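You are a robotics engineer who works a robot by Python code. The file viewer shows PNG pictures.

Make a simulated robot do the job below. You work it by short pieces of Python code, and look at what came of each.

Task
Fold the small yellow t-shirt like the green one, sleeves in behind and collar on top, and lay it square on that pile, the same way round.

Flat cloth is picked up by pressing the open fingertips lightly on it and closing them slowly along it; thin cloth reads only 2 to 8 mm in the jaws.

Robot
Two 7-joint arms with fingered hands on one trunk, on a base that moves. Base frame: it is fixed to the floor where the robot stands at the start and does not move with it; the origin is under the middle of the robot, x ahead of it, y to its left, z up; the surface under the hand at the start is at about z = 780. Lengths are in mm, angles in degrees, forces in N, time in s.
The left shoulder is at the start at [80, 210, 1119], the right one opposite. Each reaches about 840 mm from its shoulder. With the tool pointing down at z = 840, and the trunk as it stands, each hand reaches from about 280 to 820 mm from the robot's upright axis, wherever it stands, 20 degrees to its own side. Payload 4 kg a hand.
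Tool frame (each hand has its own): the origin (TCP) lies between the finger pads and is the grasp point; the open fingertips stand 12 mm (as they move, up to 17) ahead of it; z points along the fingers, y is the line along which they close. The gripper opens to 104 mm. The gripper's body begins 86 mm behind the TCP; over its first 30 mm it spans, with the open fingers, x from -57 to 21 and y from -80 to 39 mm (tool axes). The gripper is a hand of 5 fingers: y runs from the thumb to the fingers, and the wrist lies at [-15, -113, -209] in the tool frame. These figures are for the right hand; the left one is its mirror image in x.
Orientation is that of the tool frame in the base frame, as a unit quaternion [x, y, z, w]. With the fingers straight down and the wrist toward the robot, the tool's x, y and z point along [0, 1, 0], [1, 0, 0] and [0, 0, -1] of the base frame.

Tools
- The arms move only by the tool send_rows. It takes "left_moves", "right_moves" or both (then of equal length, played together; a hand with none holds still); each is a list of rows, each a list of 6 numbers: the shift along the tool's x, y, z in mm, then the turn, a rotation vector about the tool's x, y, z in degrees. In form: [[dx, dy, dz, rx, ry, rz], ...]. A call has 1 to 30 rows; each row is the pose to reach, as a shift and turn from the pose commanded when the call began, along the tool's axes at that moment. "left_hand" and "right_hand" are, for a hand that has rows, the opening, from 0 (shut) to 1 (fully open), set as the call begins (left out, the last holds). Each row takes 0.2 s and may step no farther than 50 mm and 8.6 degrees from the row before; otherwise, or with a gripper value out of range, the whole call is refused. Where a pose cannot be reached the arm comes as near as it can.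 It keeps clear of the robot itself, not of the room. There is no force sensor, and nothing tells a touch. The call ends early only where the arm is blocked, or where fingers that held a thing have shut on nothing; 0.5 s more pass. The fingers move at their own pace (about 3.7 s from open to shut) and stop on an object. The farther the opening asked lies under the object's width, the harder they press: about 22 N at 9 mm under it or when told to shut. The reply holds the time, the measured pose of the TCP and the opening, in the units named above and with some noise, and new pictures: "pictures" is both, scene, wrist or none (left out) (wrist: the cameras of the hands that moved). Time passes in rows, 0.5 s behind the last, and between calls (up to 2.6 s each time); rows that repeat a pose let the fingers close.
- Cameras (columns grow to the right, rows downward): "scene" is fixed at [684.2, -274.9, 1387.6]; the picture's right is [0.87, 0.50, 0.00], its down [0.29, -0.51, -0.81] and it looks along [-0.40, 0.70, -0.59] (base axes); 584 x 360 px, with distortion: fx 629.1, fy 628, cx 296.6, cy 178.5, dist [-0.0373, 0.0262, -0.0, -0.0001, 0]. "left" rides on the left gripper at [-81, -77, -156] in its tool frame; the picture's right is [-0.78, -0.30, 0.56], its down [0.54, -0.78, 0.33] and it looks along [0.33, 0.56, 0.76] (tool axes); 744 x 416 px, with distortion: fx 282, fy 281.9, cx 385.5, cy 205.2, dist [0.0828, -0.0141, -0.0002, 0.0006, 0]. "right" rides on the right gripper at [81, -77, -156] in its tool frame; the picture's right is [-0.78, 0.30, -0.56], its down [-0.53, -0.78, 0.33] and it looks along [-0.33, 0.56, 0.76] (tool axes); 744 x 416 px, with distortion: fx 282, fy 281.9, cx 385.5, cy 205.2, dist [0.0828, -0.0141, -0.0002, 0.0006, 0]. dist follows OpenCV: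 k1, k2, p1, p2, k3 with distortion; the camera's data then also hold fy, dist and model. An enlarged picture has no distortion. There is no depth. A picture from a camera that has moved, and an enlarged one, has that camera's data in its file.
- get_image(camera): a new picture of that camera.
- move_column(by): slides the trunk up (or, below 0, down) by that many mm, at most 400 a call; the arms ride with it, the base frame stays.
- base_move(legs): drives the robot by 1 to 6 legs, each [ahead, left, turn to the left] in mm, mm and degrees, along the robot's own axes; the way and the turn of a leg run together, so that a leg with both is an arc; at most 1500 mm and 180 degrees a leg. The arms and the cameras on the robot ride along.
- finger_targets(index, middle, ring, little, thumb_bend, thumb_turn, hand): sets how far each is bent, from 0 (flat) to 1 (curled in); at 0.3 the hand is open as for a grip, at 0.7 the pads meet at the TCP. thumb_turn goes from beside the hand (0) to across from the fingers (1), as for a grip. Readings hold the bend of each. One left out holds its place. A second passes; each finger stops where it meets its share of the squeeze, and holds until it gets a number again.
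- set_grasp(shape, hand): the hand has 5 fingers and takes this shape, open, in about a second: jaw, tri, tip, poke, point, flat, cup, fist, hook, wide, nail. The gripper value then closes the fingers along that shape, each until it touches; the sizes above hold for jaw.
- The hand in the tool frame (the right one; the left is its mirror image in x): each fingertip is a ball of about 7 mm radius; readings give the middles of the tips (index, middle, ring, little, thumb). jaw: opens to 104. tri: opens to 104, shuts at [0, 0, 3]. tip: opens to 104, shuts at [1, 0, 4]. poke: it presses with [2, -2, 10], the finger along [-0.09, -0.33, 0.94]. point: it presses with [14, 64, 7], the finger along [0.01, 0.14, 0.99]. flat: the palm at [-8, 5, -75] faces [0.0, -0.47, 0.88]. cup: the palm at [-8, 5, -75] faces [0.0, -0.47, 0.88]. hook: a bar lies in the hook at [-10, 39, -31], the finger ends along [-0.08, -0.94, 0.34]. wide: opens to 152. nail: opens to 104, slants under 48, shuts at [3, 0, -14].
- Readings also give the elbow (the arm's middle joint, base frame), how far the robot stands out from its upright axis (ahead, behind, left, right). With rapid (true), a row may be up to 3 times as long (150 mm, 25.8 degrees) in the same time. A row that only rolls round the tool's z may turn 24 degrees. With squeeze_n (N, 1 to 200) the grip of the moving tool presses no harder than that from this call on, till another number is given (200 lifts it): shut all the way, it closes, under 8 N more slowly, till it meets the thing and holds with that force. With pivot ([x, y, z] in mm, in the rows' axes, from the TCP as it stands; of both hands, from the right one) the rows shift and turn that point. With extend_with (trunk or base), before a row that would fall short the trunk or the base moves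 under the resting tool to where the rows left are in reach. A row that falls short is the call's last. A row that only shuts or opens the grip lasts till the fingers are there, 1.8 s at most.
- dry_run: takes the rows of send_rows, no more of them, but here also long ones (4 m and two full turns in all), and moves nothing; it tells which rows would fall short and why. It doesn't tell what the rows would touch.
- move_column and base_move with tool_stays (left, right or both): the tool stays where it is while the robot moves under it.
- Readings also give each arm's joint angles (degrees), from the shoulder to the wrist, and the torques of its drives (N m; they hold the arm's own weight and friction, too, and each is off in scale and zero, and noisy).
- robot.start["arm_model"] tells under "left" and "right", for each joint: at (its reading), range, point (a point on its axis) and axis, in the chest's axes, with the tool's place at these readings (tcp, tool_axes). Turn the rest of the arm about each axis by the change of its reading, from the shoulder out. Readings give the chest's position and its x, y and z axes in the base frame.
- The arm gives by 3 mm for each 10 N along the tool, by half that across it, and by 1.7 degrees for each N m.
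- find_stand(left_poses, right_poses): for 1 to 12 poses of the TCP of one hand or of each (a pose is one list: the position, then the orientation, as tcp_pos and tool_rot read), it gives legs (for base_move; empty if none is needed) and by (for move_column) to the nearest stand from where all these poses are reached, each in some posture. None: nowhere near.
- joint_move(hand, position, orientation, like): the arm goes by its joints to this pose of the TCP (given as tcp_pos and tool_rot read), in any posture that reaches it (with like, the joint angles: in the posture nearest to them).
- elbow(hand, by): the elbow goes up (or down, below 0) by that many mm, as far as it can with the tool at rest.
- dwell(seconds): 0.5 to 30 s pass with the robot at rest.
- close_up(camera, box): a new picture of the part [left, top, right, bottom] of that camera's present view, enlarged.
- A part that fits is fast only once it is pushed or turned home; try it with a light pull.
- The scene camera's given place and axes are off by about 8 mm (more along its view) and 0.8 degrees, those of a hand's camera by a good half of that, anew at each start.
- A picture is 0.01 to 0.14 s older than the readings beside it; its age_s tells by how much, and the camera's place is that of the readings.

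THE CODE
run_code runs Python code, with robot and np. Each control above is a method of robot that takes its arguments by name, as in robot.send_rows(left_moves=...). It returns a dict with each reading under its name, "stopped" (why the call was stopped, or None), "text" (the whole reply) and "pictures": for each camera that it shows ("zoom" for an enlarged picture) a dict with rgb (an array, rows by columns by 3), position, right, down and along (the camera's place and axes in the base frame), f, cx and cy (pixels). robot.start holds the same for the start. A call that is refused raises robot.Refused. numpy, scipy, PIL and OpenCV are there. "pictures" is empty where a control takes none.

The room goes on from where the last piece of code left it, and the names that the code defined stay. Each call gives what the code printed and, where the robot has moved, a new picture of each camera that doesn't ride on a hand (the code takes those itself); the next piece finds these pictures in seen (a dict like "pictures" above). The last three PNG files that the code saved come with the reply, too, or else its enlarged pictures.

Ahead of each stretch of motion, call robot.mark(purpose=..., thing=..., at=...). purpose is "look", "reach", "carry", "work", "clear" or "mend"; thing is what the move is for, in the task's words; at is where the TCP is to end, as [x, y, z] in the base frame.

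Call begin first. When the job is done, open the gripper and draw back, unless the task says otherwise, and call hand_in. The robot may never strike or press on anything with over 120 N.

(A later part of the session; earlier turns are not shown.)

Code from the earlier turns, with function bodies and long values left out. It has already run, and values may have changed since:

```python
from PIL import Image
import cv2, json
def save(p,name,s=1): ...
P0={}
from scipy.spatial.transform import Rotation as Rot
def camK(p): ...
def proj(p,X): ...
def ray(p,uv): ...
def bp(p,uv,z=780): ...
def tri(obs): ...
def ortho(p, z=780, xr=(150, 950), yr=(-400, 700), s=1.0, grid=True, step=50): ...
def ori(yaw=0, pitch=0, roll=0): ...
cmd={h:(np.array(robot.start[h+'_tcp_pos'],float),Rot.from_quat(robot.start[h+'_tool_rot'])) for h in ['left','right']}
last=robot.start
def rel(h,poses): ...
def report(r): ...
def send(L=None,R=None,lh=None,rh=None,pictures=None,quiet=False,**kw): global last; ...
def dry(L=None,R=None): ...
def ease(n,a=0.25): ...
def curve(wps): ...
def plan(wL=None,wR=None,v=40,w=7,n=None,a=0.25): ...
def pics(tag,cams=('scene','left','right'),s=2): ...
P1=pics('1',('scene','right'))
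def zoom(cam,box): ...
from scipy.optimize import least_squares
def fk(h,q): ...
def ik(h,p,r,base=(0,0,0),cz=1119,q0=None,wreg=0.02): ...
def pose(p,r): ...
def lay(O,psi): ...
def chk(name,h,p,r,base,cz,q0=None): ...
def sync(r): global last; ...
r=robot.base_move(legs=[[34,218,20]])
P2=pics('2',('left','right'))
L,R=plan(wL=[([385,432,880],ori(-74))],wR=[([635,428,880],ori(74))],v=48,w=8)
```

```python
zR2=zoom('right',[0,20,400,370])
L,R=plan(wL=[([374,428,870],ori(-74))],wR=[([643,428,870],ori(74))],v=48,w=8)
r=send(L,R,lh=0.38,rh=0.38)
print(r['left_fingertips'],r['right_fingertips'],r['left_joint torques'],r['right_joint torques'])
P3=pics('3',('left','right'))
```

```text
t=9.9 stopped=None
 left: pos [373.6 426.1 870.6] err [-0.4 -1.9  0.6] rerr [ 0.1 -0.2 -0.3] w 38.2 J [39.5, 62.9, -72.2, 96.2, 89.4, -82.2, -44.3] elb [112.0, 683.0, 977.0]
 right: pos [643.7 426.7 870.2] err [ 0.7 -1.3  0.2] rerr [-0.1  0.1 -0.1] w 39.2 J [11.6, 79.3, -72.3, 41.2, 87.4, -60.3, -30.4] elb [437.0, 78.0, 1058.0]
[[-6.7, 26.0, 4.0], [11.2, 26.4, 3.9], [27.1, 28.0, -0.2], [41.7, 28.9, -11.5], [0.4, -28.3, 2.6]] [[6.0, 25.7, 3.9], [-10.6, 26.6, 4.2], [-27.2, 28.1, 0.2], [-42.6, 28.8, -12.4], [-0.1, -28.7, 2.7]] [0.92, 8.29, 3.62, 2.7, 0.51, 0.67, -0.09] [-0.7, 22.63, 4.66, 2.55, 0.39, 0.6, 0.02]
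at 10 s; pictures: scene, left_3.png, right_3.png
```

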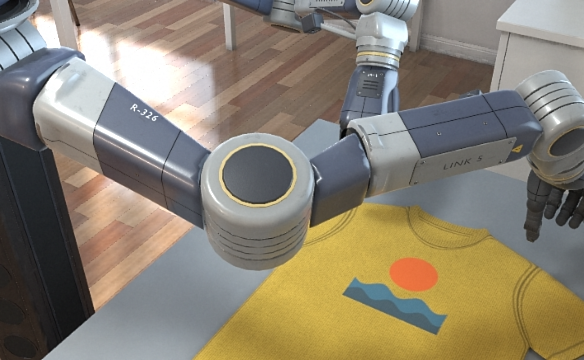

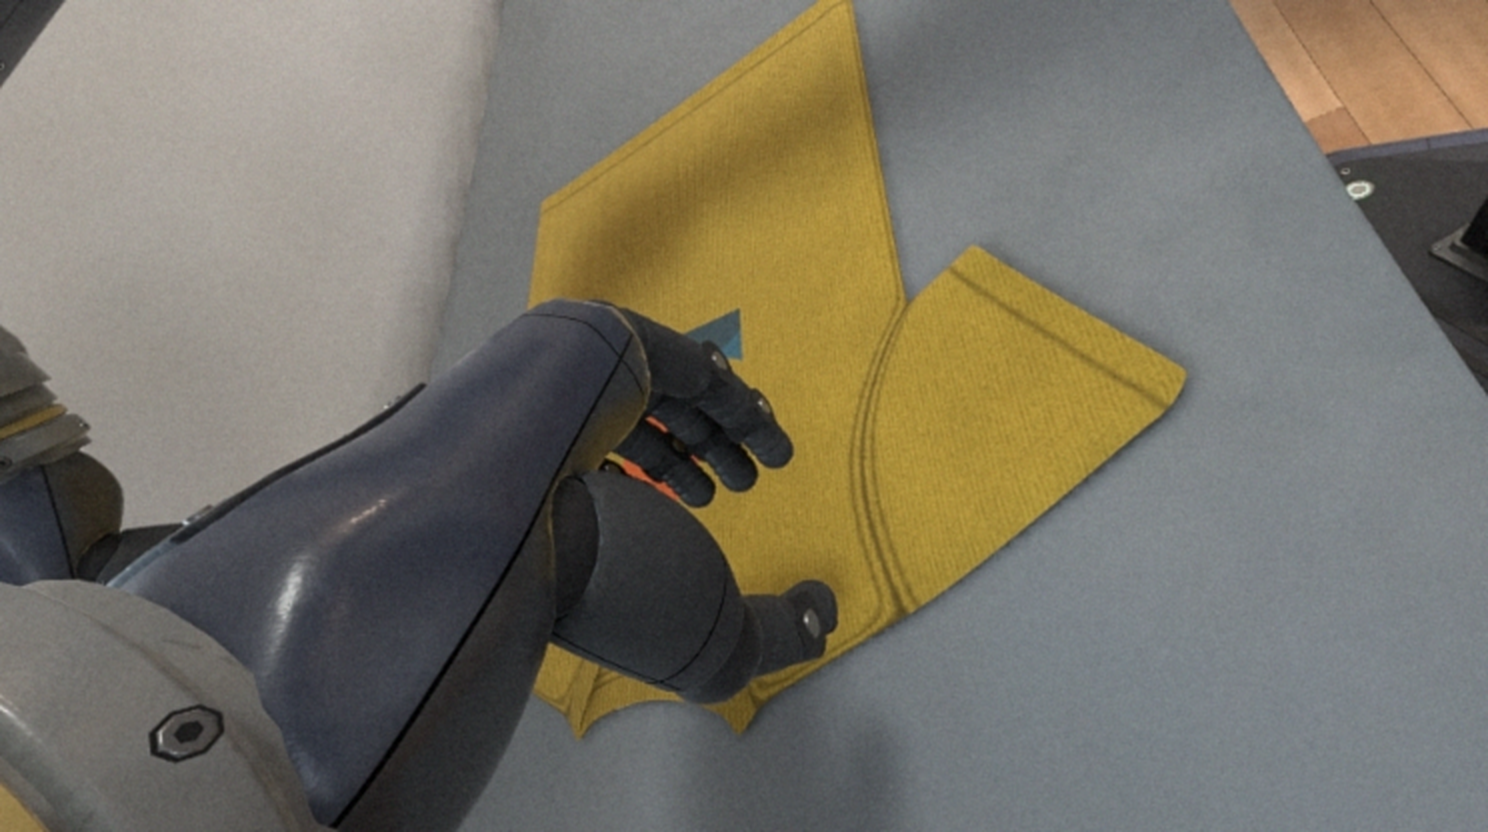

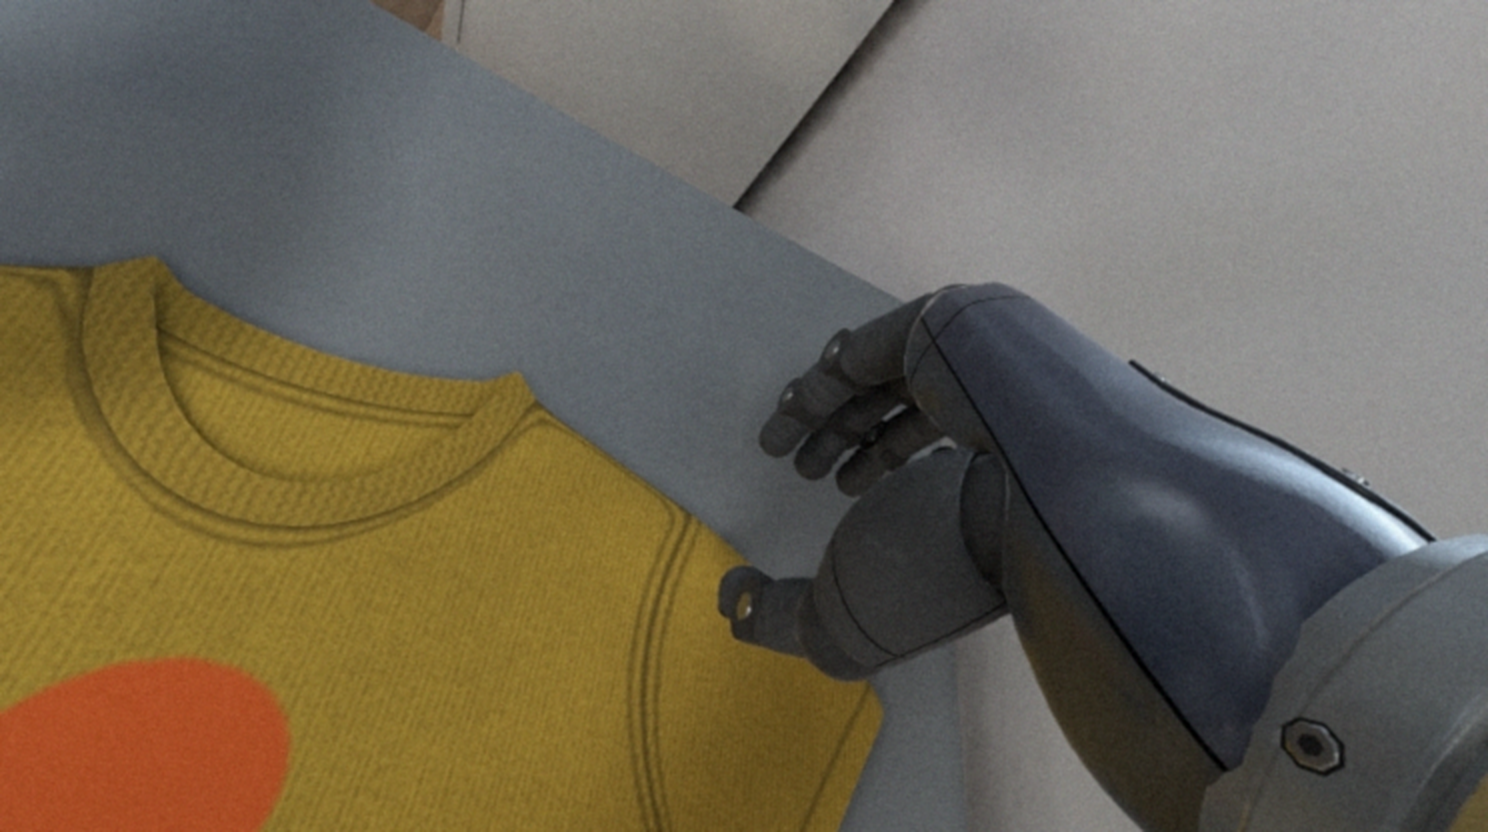

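```python
V={'s':('scene',P1['scene']),'l0':('left',P0['left']),'r0':('right',P0['right']),'r1':('right',P1['right']),'r2':('right',P2['right']),'l2':('left',P2['left']),'l3':('left',P3['left']),'r3':('right',P3['right'])}
OBS={'s':dict(cN=(835,410),cF=(973,458),sNt=(533,399),sNl=(529,492),pN=(685,590),pF=(875,669),aN=(582,500),sun=(828,549),tc=(638,237)),
'l0':dict(cF=(875,383),cN=(927,485),sNt=(1257,702),sNl=(1358,543),sFt=(889,186),sFl=(993,155),pF=(1109,227),pN=(1224,340),aN=(1279,497),aF=(1001,190),sun=(1053,342)),
'r0':dict(sFt=(272,186),sFl=(351,318),aF=(293,343),hF=(627,528),pF=(220,504)),
'r1':dict(hF=(379,63)),
'r2':dict(cN=(153,96),cF=(334,76),sFt=(616,136),sFl=(636,226),aF=(599,229),hF=(759,432),hN=(469,713),aN=(161,403),sNl=(98,458),pN=(392,373),pF=(540,302),sun=(395,248)),
'l2':dict(cN=(1418,96),tc=(1224,524)),
'l3':dict(cN=(742,733),cF=(581,738),sNt=(1187,371),sNl=(975,245),aN=(906,300),hF=(542,204),pN=(740,309)),
'r3':dict(cN=(157,257),cF=(520,372),sFt=(884,713))}
def corr(p,d):
    q=dict(p); Rm=np.array([p['right'],p['down'],p['along']],float)
    q['position']=np.array(p['position'])+Rm.T@d[:3]
    R2=Rot.from_rotvec(np.radians(d[3:])).as_matrix()@Rm
    q['right'],q['down'],q['along']=R2
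    return q
tipobs=[('left',0,(773,447)),('left',1,(737,471)),('left',2,(695,487)),('right',0,(779,437)),('right',1,(815,459)),('right',2,(856,477))]
tipw={h:np.array(last[h+'_tcp_pos'])+Rot.from_quat(last[h+'_tool_rot']).apply(np.array(last[h+'_fingertips'])) for h in cmd}
names=sorted({k for o in OBS.values() for k in o})
X0={}
for v,o in OBS.items():
    for k,uv in o.items(): X0.setdefault(k,bp(V[v][1],[(uv[0]/2-.25,uv[1]/2-.25)],783)[0])
cams=['scene','left','right']
def unpack(x):
    D={c:x[6*i:6*i+6] for i,c in enumerate(cams)}; X={k:x[19+3*i:22+3*i] for i,k in enumerate(names)}
    return D,x[18],X
def res(x):
    D,z0,X=unpack(x); out=[]
    for v,o in OBS.items():
        p=corr(V[v][1],D[V[v][0]])
        for k,uv in o.items(): out+=list((proj(p,X[k][None])[0]-(np.array(uv)/2-.25))/0.6)
    for h,i,uv in tipobs: out+=list((proj(corr(P3[h],D[h]),tipw[h][i][None])[0]-(np.array(uv)/2-.25))/1.0)
    for c in cams: out+=list(D[c][:3]/(7 if c=='scene' else 3.5))+list(D[c][3:]/(0.6 if c=='scene' else 0.35))
    for k in names: out.append((X[k][2]-z0+(3 if k=='tc' else 0))/1.5)
    return np.array(out)
s=least_squares(res,np.r_[np.zeros(18),783,np.concatenate([X0[k] for k in names])],loss='soft_l1')
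DC,z0,XF=unpack(s.x)
print({c:d.round(2) for c,d in DC.items()}); print('z0',z0,'sd',np.sqrt(np.linalg.inv(s.jac.T@s.jac)[18,18]),'rms',np.sqrt(np.mean(s.fun**2)))
for k in names: print(k,XF[k].round(1))
def C(cam,p): return corr(p,DC[cam])
def marks(im,pts,xr,yr,s,col=(255,0,0),rad=7):
    for p in pts: cv2.circle(im,(int((yr[1]-p[1])*s),int((xr[1]-p[0])*s)),int(rad*s),col,1)
    return im
xr,yr=(300,720),(350,520)
a=ortho(C('left',P3['left']),z0,xr,yr,2.5); b=ortho(C('right',P3['right']),z0,xr,yr,2.5)
for im in (a,b): marks(im,np.r_[tipw['left'],tipw['right']],xr,yr,2.5)
Image.fromarray(np.hstack([a,b])).save('o3.png')
```

```text
{'scene': array([ 0.02, -1.53, 13.7 , -0.54,  0.27,  0.06]), 'left': array([-1.69,  0.08,  5.79,  0.14, -0.15,  0.27]), 'right': array([-2.35,  2.4 , -0.52,  0.3 ,  0.1 , -0.4 ])}
z0 784.832869599863 sd 1.1220004079037864 rms 0.9789296282807829
aF [674.3 294.8 783.6]
aN [339.1 303.1 784.8]
cF [564.6 487.4 782.3]
cN [455.7 489.8 782.4]
hF [665.   35.4 785.5]
hN [335.1  42.3 784.8]
pF [570.2 258.6 785.2]
pN [441.3 260.9 784.9]
sFl [709.6 281.7 786.6]
sFt [765.7 369.1 788.5]
sNl [303.  289.8 784.8]
sNt [248.9 381.6 786.8]
sun [506.7 343.  784.6]
tc [193.8 651.2 780.8]
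at 10 s; pictures: o3.png
```

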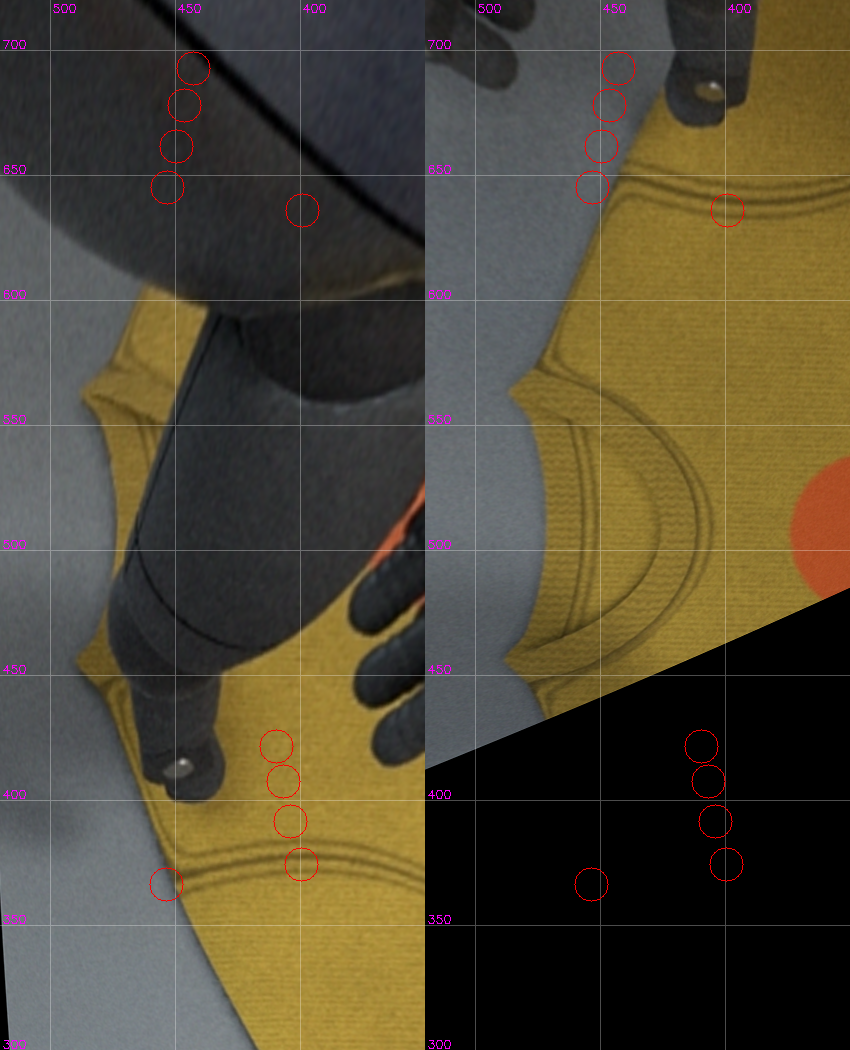

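```python
L,R=plan(wL=[([377,422,815],ori(-70)),([377.5,422.5,792],ori(-70))],wR=[([638,420,815],ori(70)),([637,420,792],ori(70))],v=22)
print(len(L))
r=send(L,R,lh=0.33,rh=0.33)
def info(r):
    for h in cmd: print(h,r[h+'_bend'],r[h+'_fingertips'],r[h+'_joint torques'])
info(r)
def tipzoom(tag,hands=('left','right'),s=1):
    ims=[]
    for h in hands:
        box=[300,170,500,370] if h=='left' else [280,170,480,370]
        z=zoom(h,box); im=z['rgb']; W=im.shape[1]; ims.append(im[:,W//2-260:W//2+260])
    im=np.hstack(ims); im=np.clip(255*(im/255.)**0.8,0,255).astype(np.uint8)
    Image.fromarray(im).resize((int(im.shape[1]*1.5),int(im.shape[0]*1.5)),Image.LANCZOS).save(f'tip_{tag}.png')
tipzoom('4')
```

```text
5
t=11.5 stopped=None
 left: pos [377.  420.  793.9] err [-0.5 -2.5  1.9] rerr [-0.2  0.2  0.1] w 34.0 J [42.0, 53.6, -79.9, 93.3, 80.3, -74.1, -47.2] elb [89.0, 666.0, 940.0]
 right: pos [637.7 418.6 793.2] err [ 0.7 -1.4  1.2] rerr [0.  0.  0.1] w 35.8 J [13.0, 71.4, -75.9, 42.5, 83.4, -51.5, -27.7] elb [427.0, 69.0, 1020.0]
left [0.58, 0.57, 0.57, 0.57, 0.57, 1.0] [[-5.6, 23.3, 3.3], [10.7, 23.7, 3.7], [27.2, 25.8, -0.1], [42.8, 27.2, -12.2], [-0.2, -24.8, 3.1]] [0.42, 7.1, 2.32, 2.83, 0.24, 0.23, -0.18]
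right [0.57, 0.57, 0.57, 0.57, 0.55, 1.0] [[5.5, 23.6, 4.1], [-10.6, 24.2, 3.2], [-27.5, 25.4, -0.1], [-42.2, 27.1, -11.6], [0.3, -24.7, 2.4]] [-0.8, 18.4, 3.44, 3.12, 0.29, 0.26, -0.08]
at 11 s; pictures: scene, tip_4.png
```

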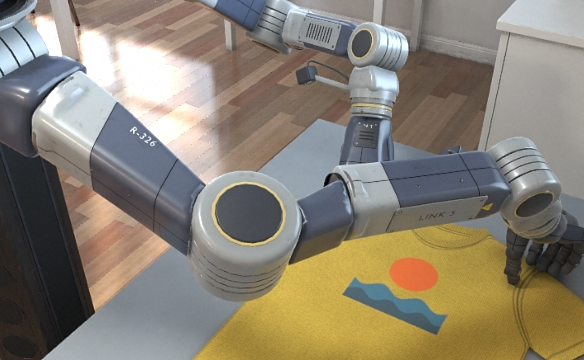

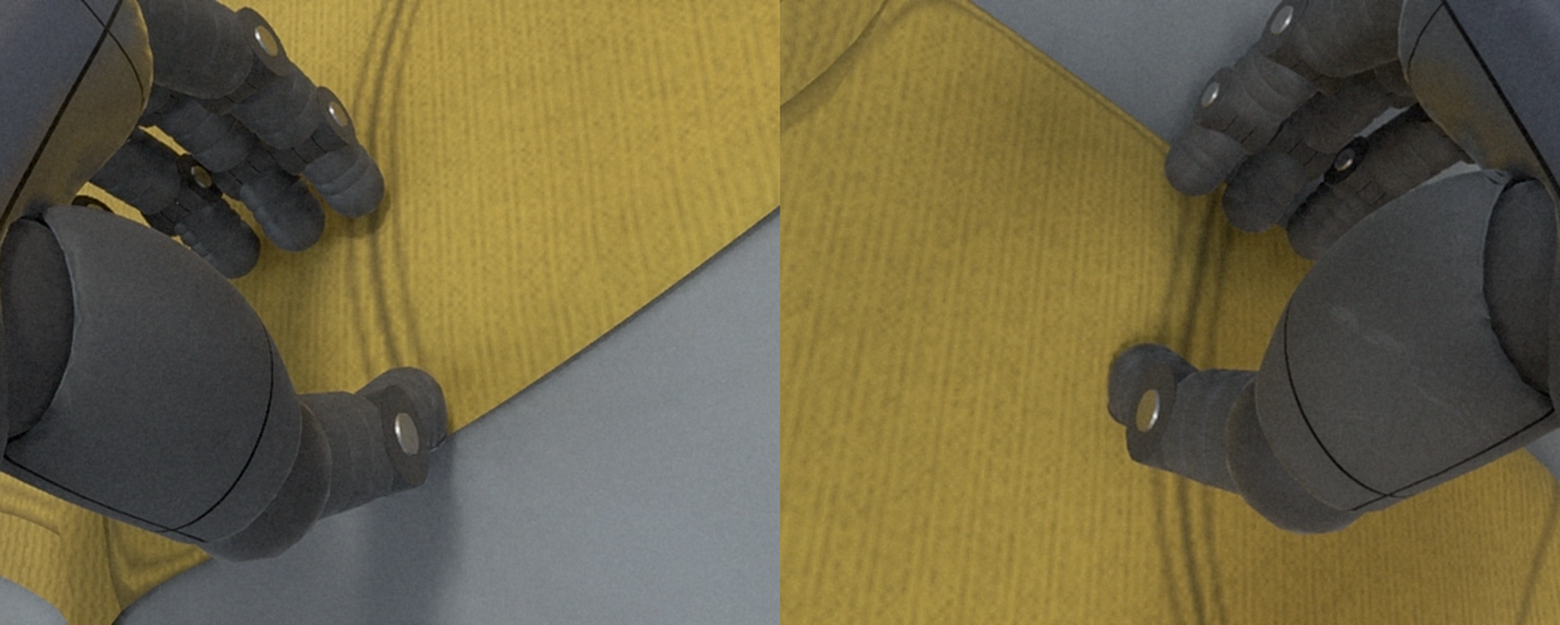

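```python
def hold(h,n,d=(0,0,0)): return [(cmd[h][0]+np.array(d,float),cmd[h][1])]*n
r=send(hold('left',6,(0,0,-1)),hold('right',6,(0,0,-1)),lh=0,rh=0)
info(r); tipzoom('5')
```

```text
t=14.8 stopped=None
 left: pos [376.7 420.  793.9] err [-0.8 -2.5  2.9] rerr [-0.   0.1  0. ] w 0.0 J [41.9, 53.7, -79.9, 93.3, 80.3, -74.2, -47.2] elb [90.0, 666.0, 940.0]
 right: pos [637.8 418.9 794. ] err [ 0.8 -1.1  3. ] rerr [0.  0.  0.1] w 0.0 J [12.8, 71.4, -75.7, 42.2, 83.5, -51.5, -27.9] elb [427.0, 70.0, 1020.0]
left [0.69, 0.71, 0.72, 0.72, 0.7, 1.0] [[-5.5, 3.4, 4.9], [12.2, 2.2, 4.5], [26.5, -1.4, 0.3], [41.6, 2.1, -12.5], [1.0, -7.2, 3.4]] [0.41, 7.11, 1.98, 2.66, 0.06, 0.41, -0.19]
right [0.7, 0.71, 0.72, 0.72, 0.7, 1.0] [[6.3, 5.6, 3.7], [-10.9, 2.2, 4.0], [-27.0, -0.8, 1.1], [-41.7, 1.3, -12.3], [1.1, -10.2, 3.9]] [-0.79, 18.45, 2.93, 2.22, 0.05, 0.36, -0.11]
at 15 s; pictures: scene, tip_5.png
```

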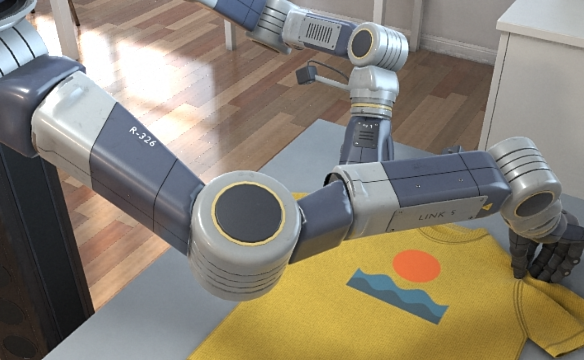

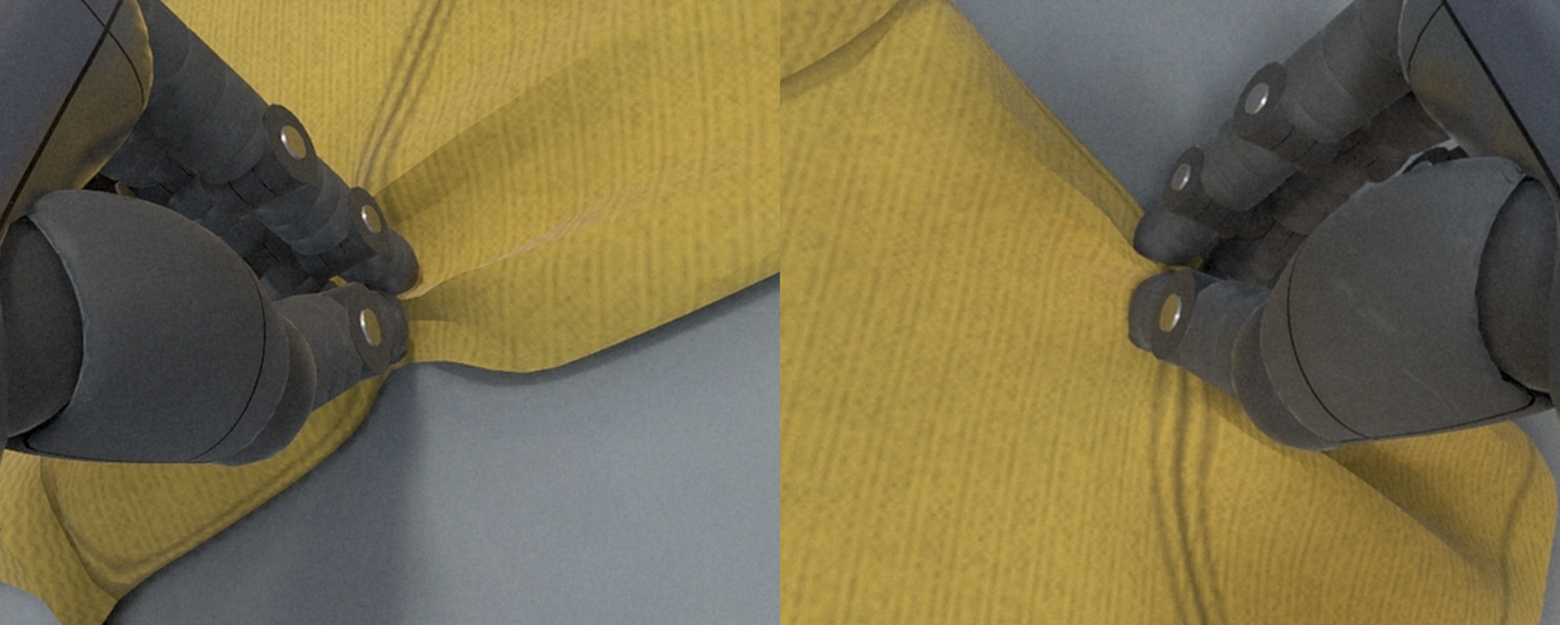

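```python
robot.mark(purpose='work',thing='yellow t-shirt: turn it face down',at=[637,20,805])
L,R=plan(wL=[([376,418,920],ori(-76,-5))],wR=[([638,416,920],ori(76,-12))],v=25,a=0.35)
r=send(L,R)
info(r); P4=pics('4',('left','right'))
```

```text
t=16.7 stopped=None
 left: pos [375.5 415.5 920.8] err [-0.5 -2.5  0.8] rerr [-0.1  0.1 -0.1] w 0.0 J [37.7, 65.9, -65.7, 95.7, 96.7, -84.7, -43.8] elb [123.0, 684.0, 989.0]
 right: pos [638.9 414.9 919.7] err [ 0.9 -1.1 -0.3] rerr [0.2 0.1 0. ] w 0.0 J [21.9, 76.8, -67.7, 55.1, 90.4, -56.5, -32.5] elb [434.0, 26.0, 1043.0]
left [0.7, 0.7, 0.72, 0.72, 0.7, 1.0] [[-6.5, 0.5, 4.4], [12.9, 4.3, 5.5], [27.1, 0.2, 0.3], [41.6, 2.1, -12.5], [2.7, -4.5, 2.1]] [0.94, 8.84, 3.74, 2.15, 0.74, 0.81, -0.14]
right [0.7, 0.71, 0.72, 0.72, 0.7, 1.0] [[5.8, 5.1, 4.2], [-10.9, 2.2, 4.0], [-27.0, -0.8, 1.1], [-41.7, 1.3, -12.3], [1.3, -8.6, 2.8]] [-0.97, 21.26, 6.24, 2.47, 0.57, 0.85, -0.05]
at 18 s; pictures: scene, left_4.png, right_4.png
```

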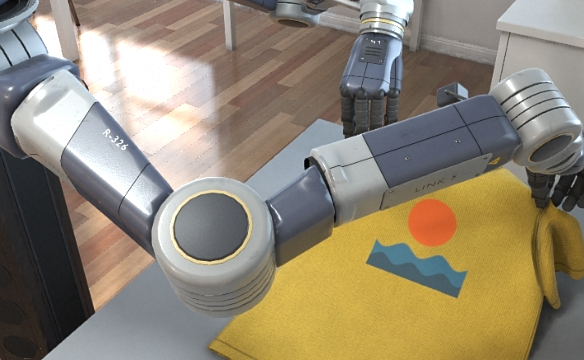

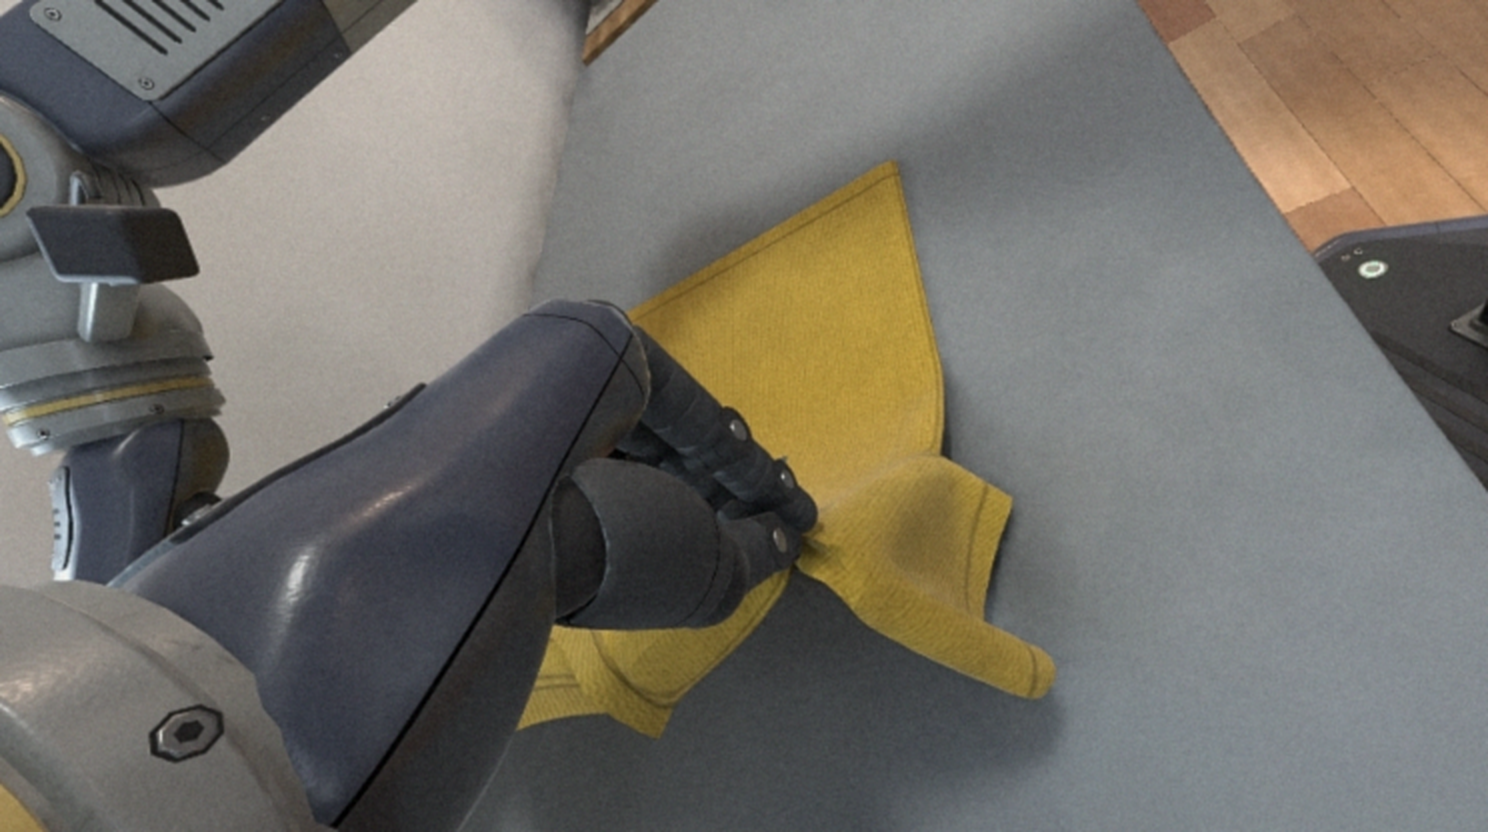

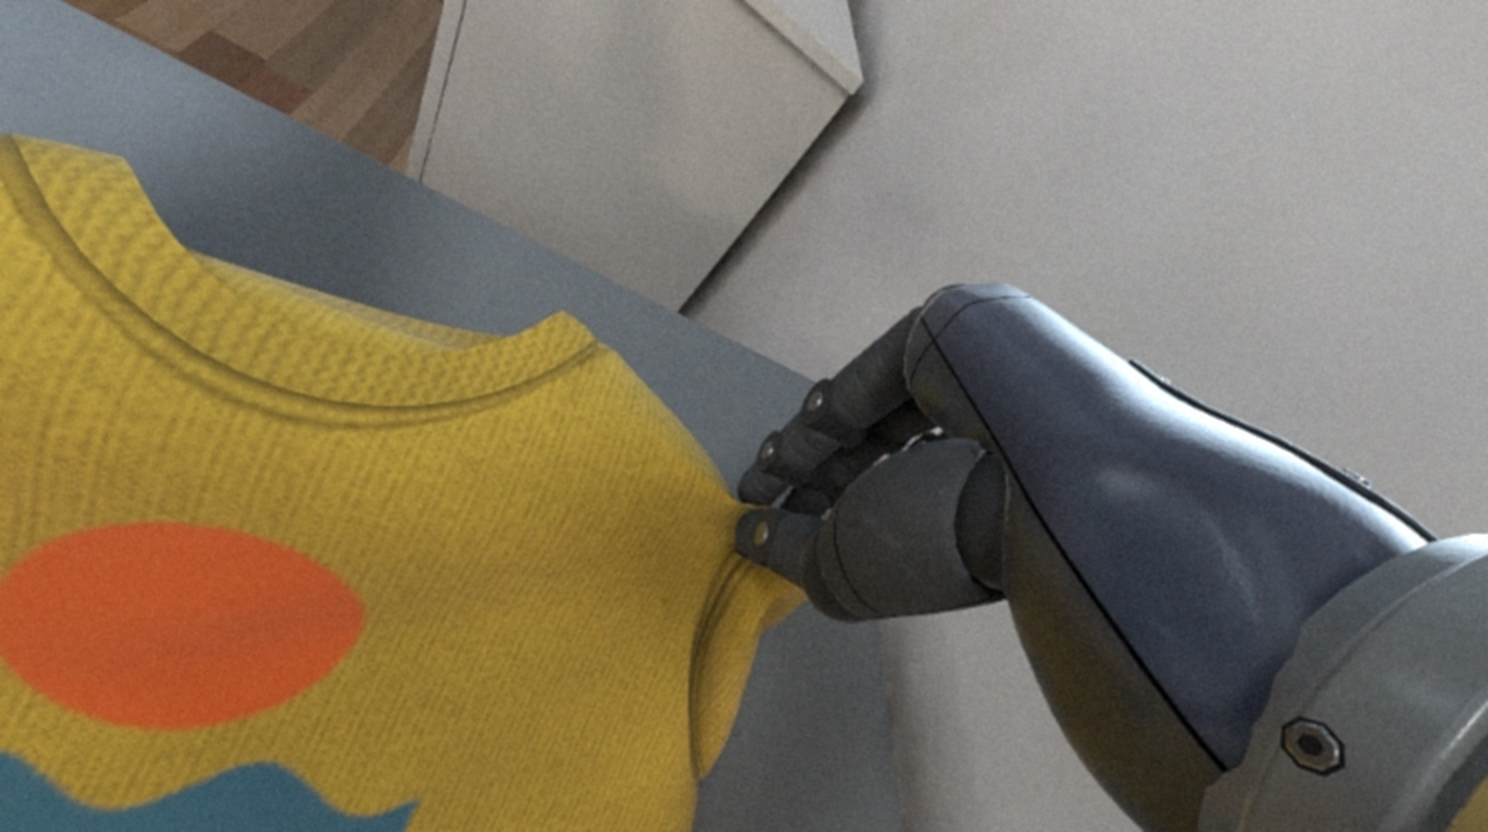

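```python
L,R=plan(wL=[([378,440,1060],ori(-80,-12)),([378,465,1195],ori(-82,-25))],wR=[([641,438,1060],ori(80,-25)),([641,463,1195],ori(82,-40))],v=36,a=0.3)
d=dry(L,R)
if 'every row is in reach' in d['text']:
    r=send(L,R); P5=pics('5',('left','right'))
```

```text
every row is in reach
left fingertips at the last pose, as now bent (base frame): [[372.0, 459.0, 1193.0], [391.0, 459.0, 1193.0], [404.0, 466.0, 1195.0], [418.0, 472.0, 1208.0], [380.0, 466.0, 1192.0]]
right fingertips at the last pose, as now bent (base frame): [[636.0, 470.0, 1194.0], [653.0, 464.0, 1193.0], [668.0, 459.0, 1194.0], [682.0, 450.0, 1206.0], [640.0, 457.0, 1187.0]]
t=20.3 stopped=None
 left: pos [ 377.7  463.3 1195.5] err [-0.3 -1.7  0.5] rerr [-0.   0.   0.1] w 0.0 J [32.5, 91.8, -38.7, 68.3, 128.1, -101.5, -42.2] elb [167.0, 692.0, 1113.0]
 right: pos [ 641.6  461.7 1194.7] err [ 0.6 -1.3 -0.3] rerr [ 0.   0.3 -0.2] w 0.0 J [16.3, 92.8, -47.1, 45.1, 106.4, -58.6, -40.4] elb [444.0, 59.0, 1120.0]
at 22 s; pictures: scene, left_5.png, right_5.png
```

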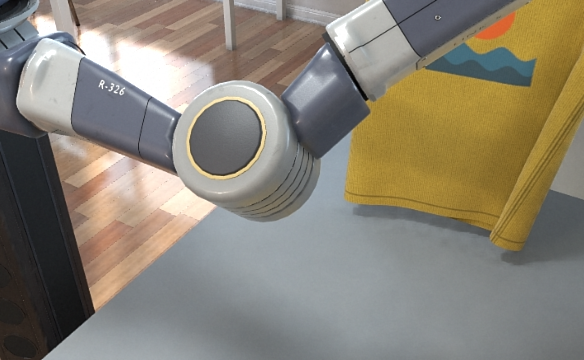

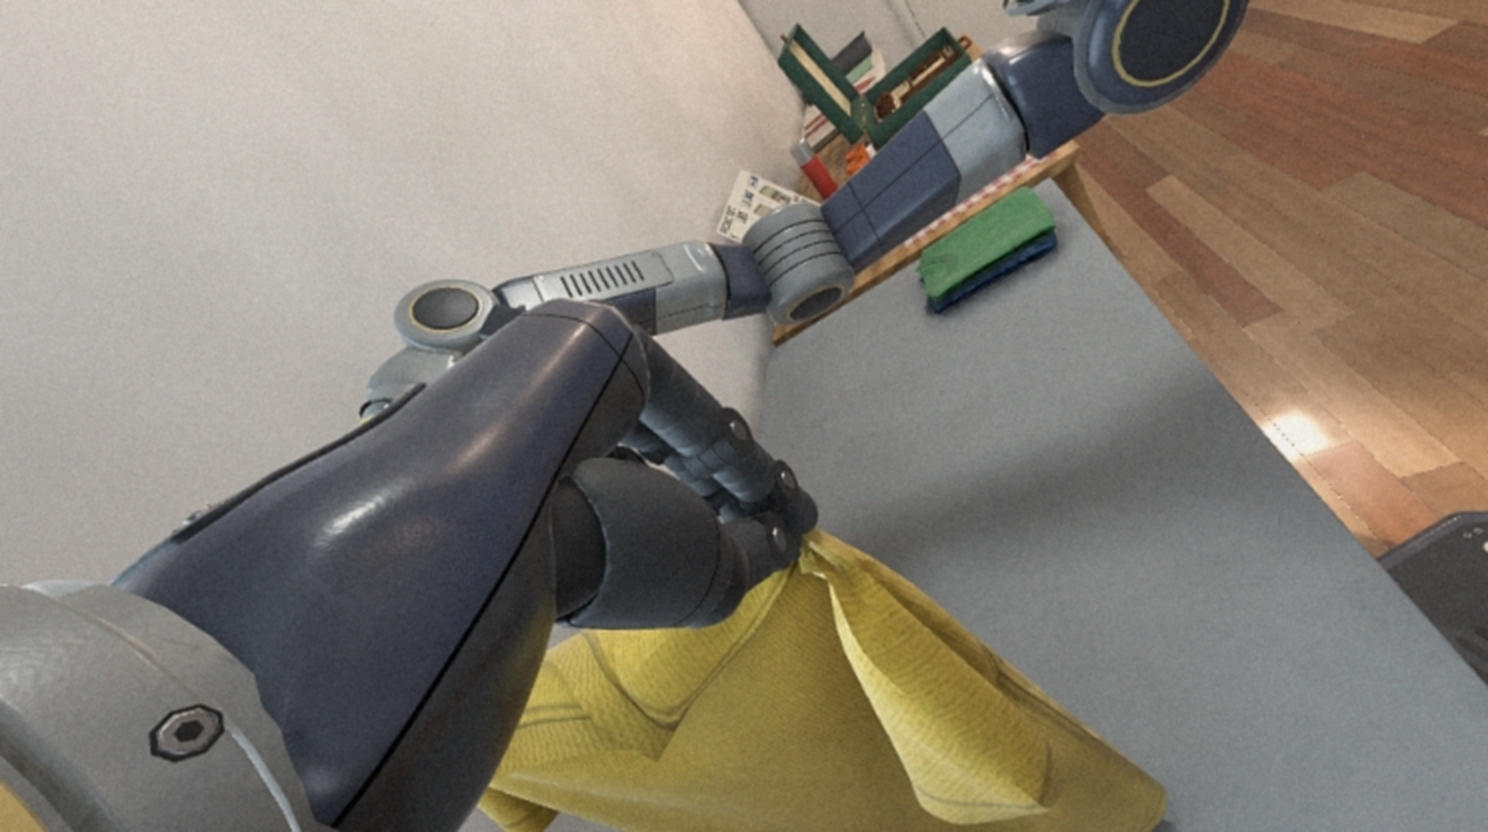

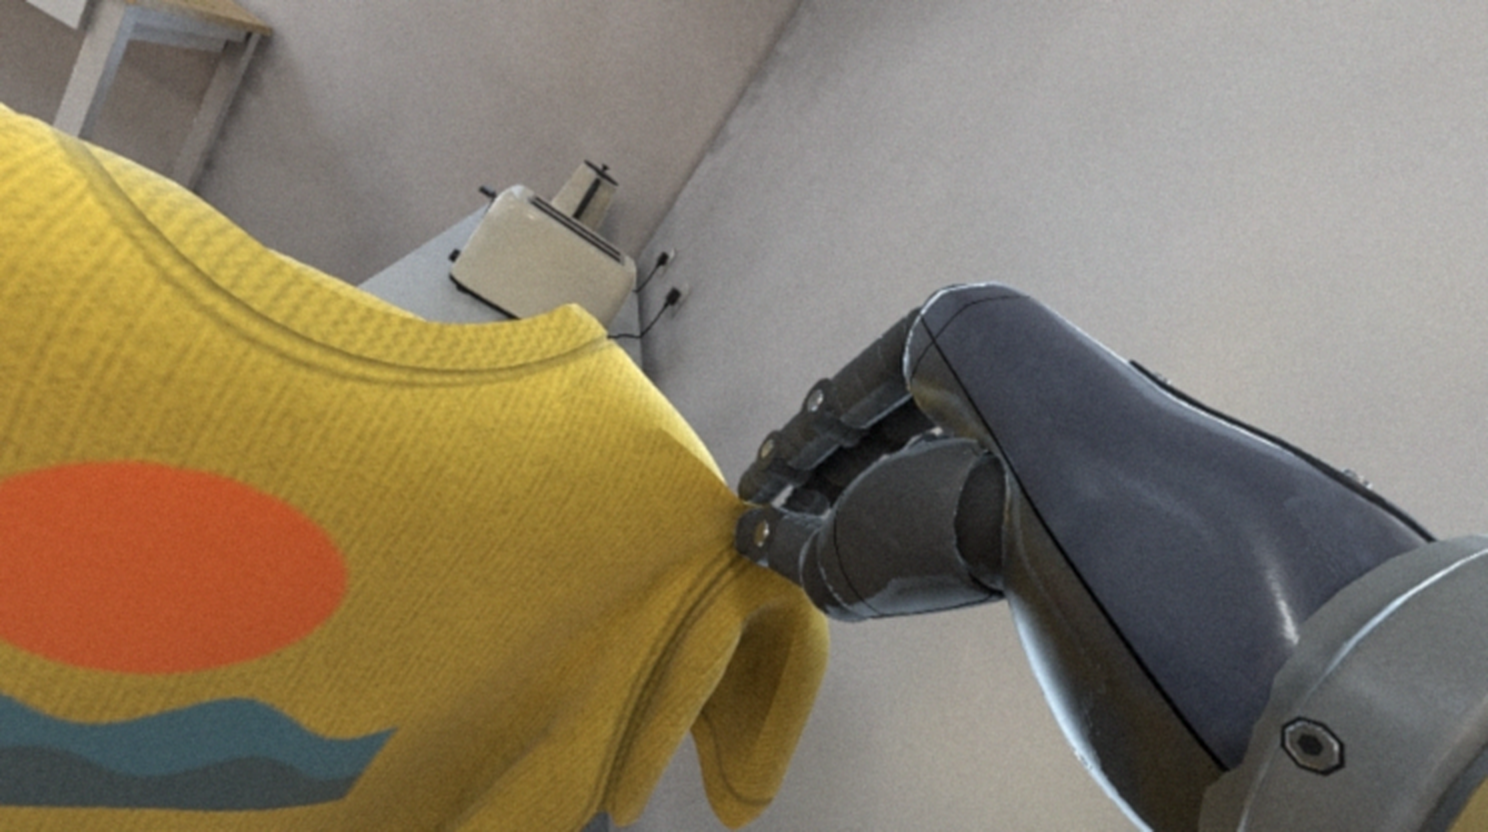

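```python
z=zoom('scene',[330,60,584,280]); save(z,'z1.png',2)
zP5=zoom('left',[440,80,560,170]); save(zP5,'z2.png',2)
S5=robot.get_image(camera='scene')['pictures']['scene']
print(bp(C('scene',S5),[(510,257),(400,213),(355,208),(460,228)],781))
for zz in (790,800,810): print(zz,bp(C('scene',S5),[(347,201),(410,208),(490,229),(492,243),(521,249)],zz).round(0).tolist())
print(tri([(C('scene',S5),(347,201)),(C('left',P5['left']),(1166/2,800/2))]))
```

```text
[[610.74646785 445.36499299 781.        ]
 [439.08494027 460.31531367 781.        ]
 [374.3110422  437.26557885 781.        ]
 [529.79390504 471.51362644 781.        ]]
790 [[361.0, 436.0, 790.0], [451.0, 468.0, 790.0], [571.0, 480.0, 790.0], [582.0, 451.0, 790.0], [621.0, 459.0, 790.0]]
800 [[366.0, 424.0, 800.0], [455.0, 456.0, 800.0], [573.0, 467.0, 800.0], [584.0, 439.0, 800.0], [622.0, 447.0, 800.0]]
810 [[371.0, 413.0, 810.0], [459.0, 443.0, 810.0], [574.0, 455.0, 810.0], [585.0, 427.0, 810.0], [623.0, 434.0, 810.0]]
(array([367.78147479, 422.76487211, 801.75631652]), [0.9, 0.9])
at 24 s; pictures: z1.png, z2.png
```

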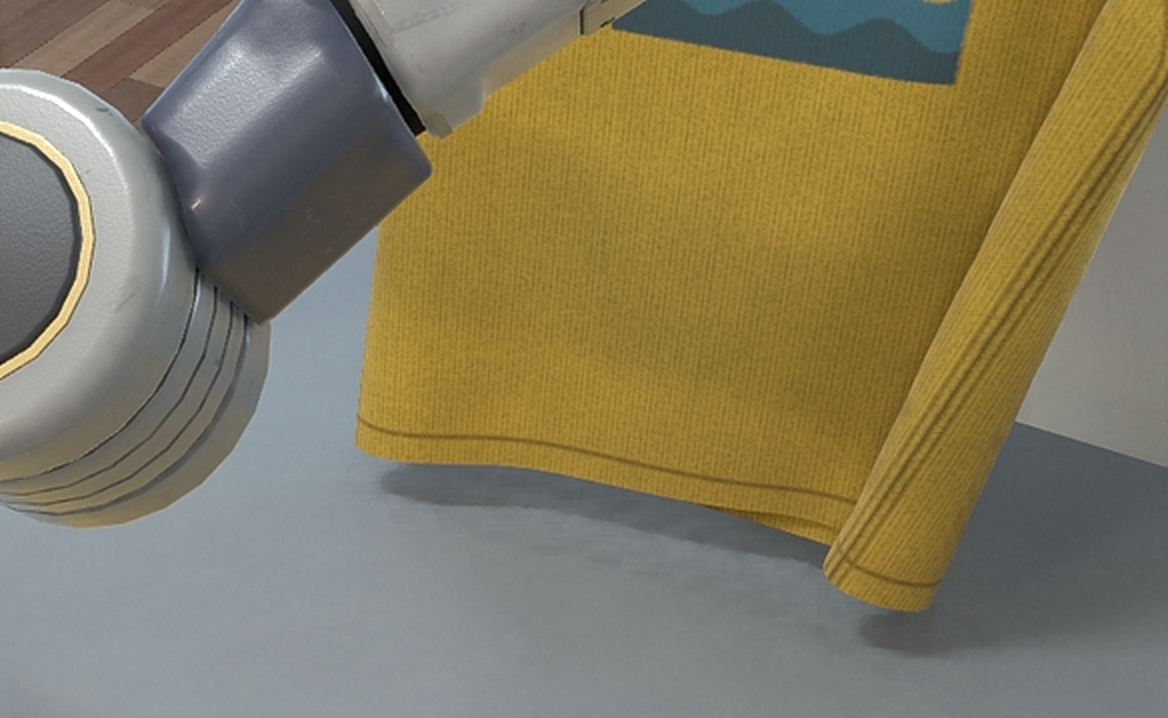

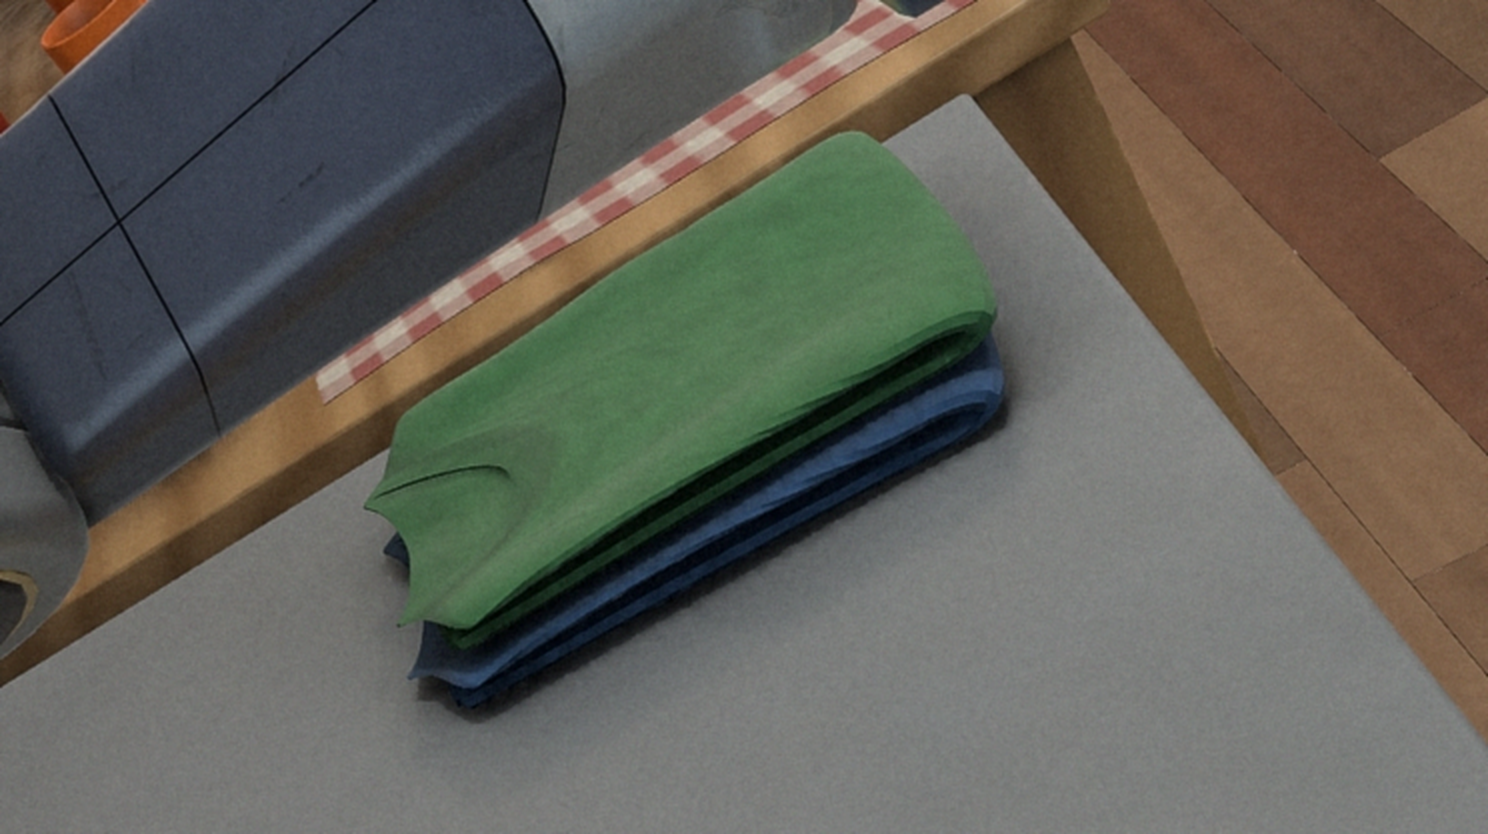

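```python
L,R=plan(wL=[([398,462,1188],ori(-82,-25)),([385,465,1176],ori(-82,-24)),([305,468,1170],ori(-82,-22))],
         wR=[([660,460,1178],ori(82,-36)),([646,463,1152],ori(82,-30)),([566,466,1143],ori(84,-20))],v=24,a=0.2)
print(len(L)); d=dry(L,R)
if 'every row is in reach' in d['text']:
    r=send(L,R); z=zoom('scene',[290,60,584,290]); save(z,'z1.png',2); P6=pics('6',('left','right'))
```

```text
9
every row is in reach
left fingertips at the last pose, as now bent (base frame): [[299.0, 463.0, 1168.0], [317.0, 461.0, 1168.0], [331.0, 469.0, 1170.0], [345.0, 474.0, 1183.0], [307.0, 468.0, 1168.0]]
right fingertips at the last pose, as now bent (base frame): [[561.0, 473.0, 1141.0], [578.0, 467.0, 1140.0], [593.0, 462.0, 1142.0], [608.0, 458.0, 1155.0], [565.0, 458.0, 1138.0]]
t=26.2 stopped=None
 left: pos [ 304.7  466.8 1170.4] err [-0.3 -1.2  0.4] rerr [ 0.  -0.2 -0. ] w 0.0 J [41.8, 85.5, -36.0, 86.1, 130.8, -102.0, -34.8] elb [124.0, 713.0, 1081.0]
 right: pos [ 567.1  464.6 1142.8] err [ 1.1 -1.4 -0.2] rerr [-0.1  0.  -0.2] w 0.0 J [16.9, 97.5, -58.9, 56.4, 100.8, -67.1, -23.3] elb [443.0, 53.0, 1150.0]
at 28 s; pictures: scene, z1.png, left_6.png, right_6.png
```

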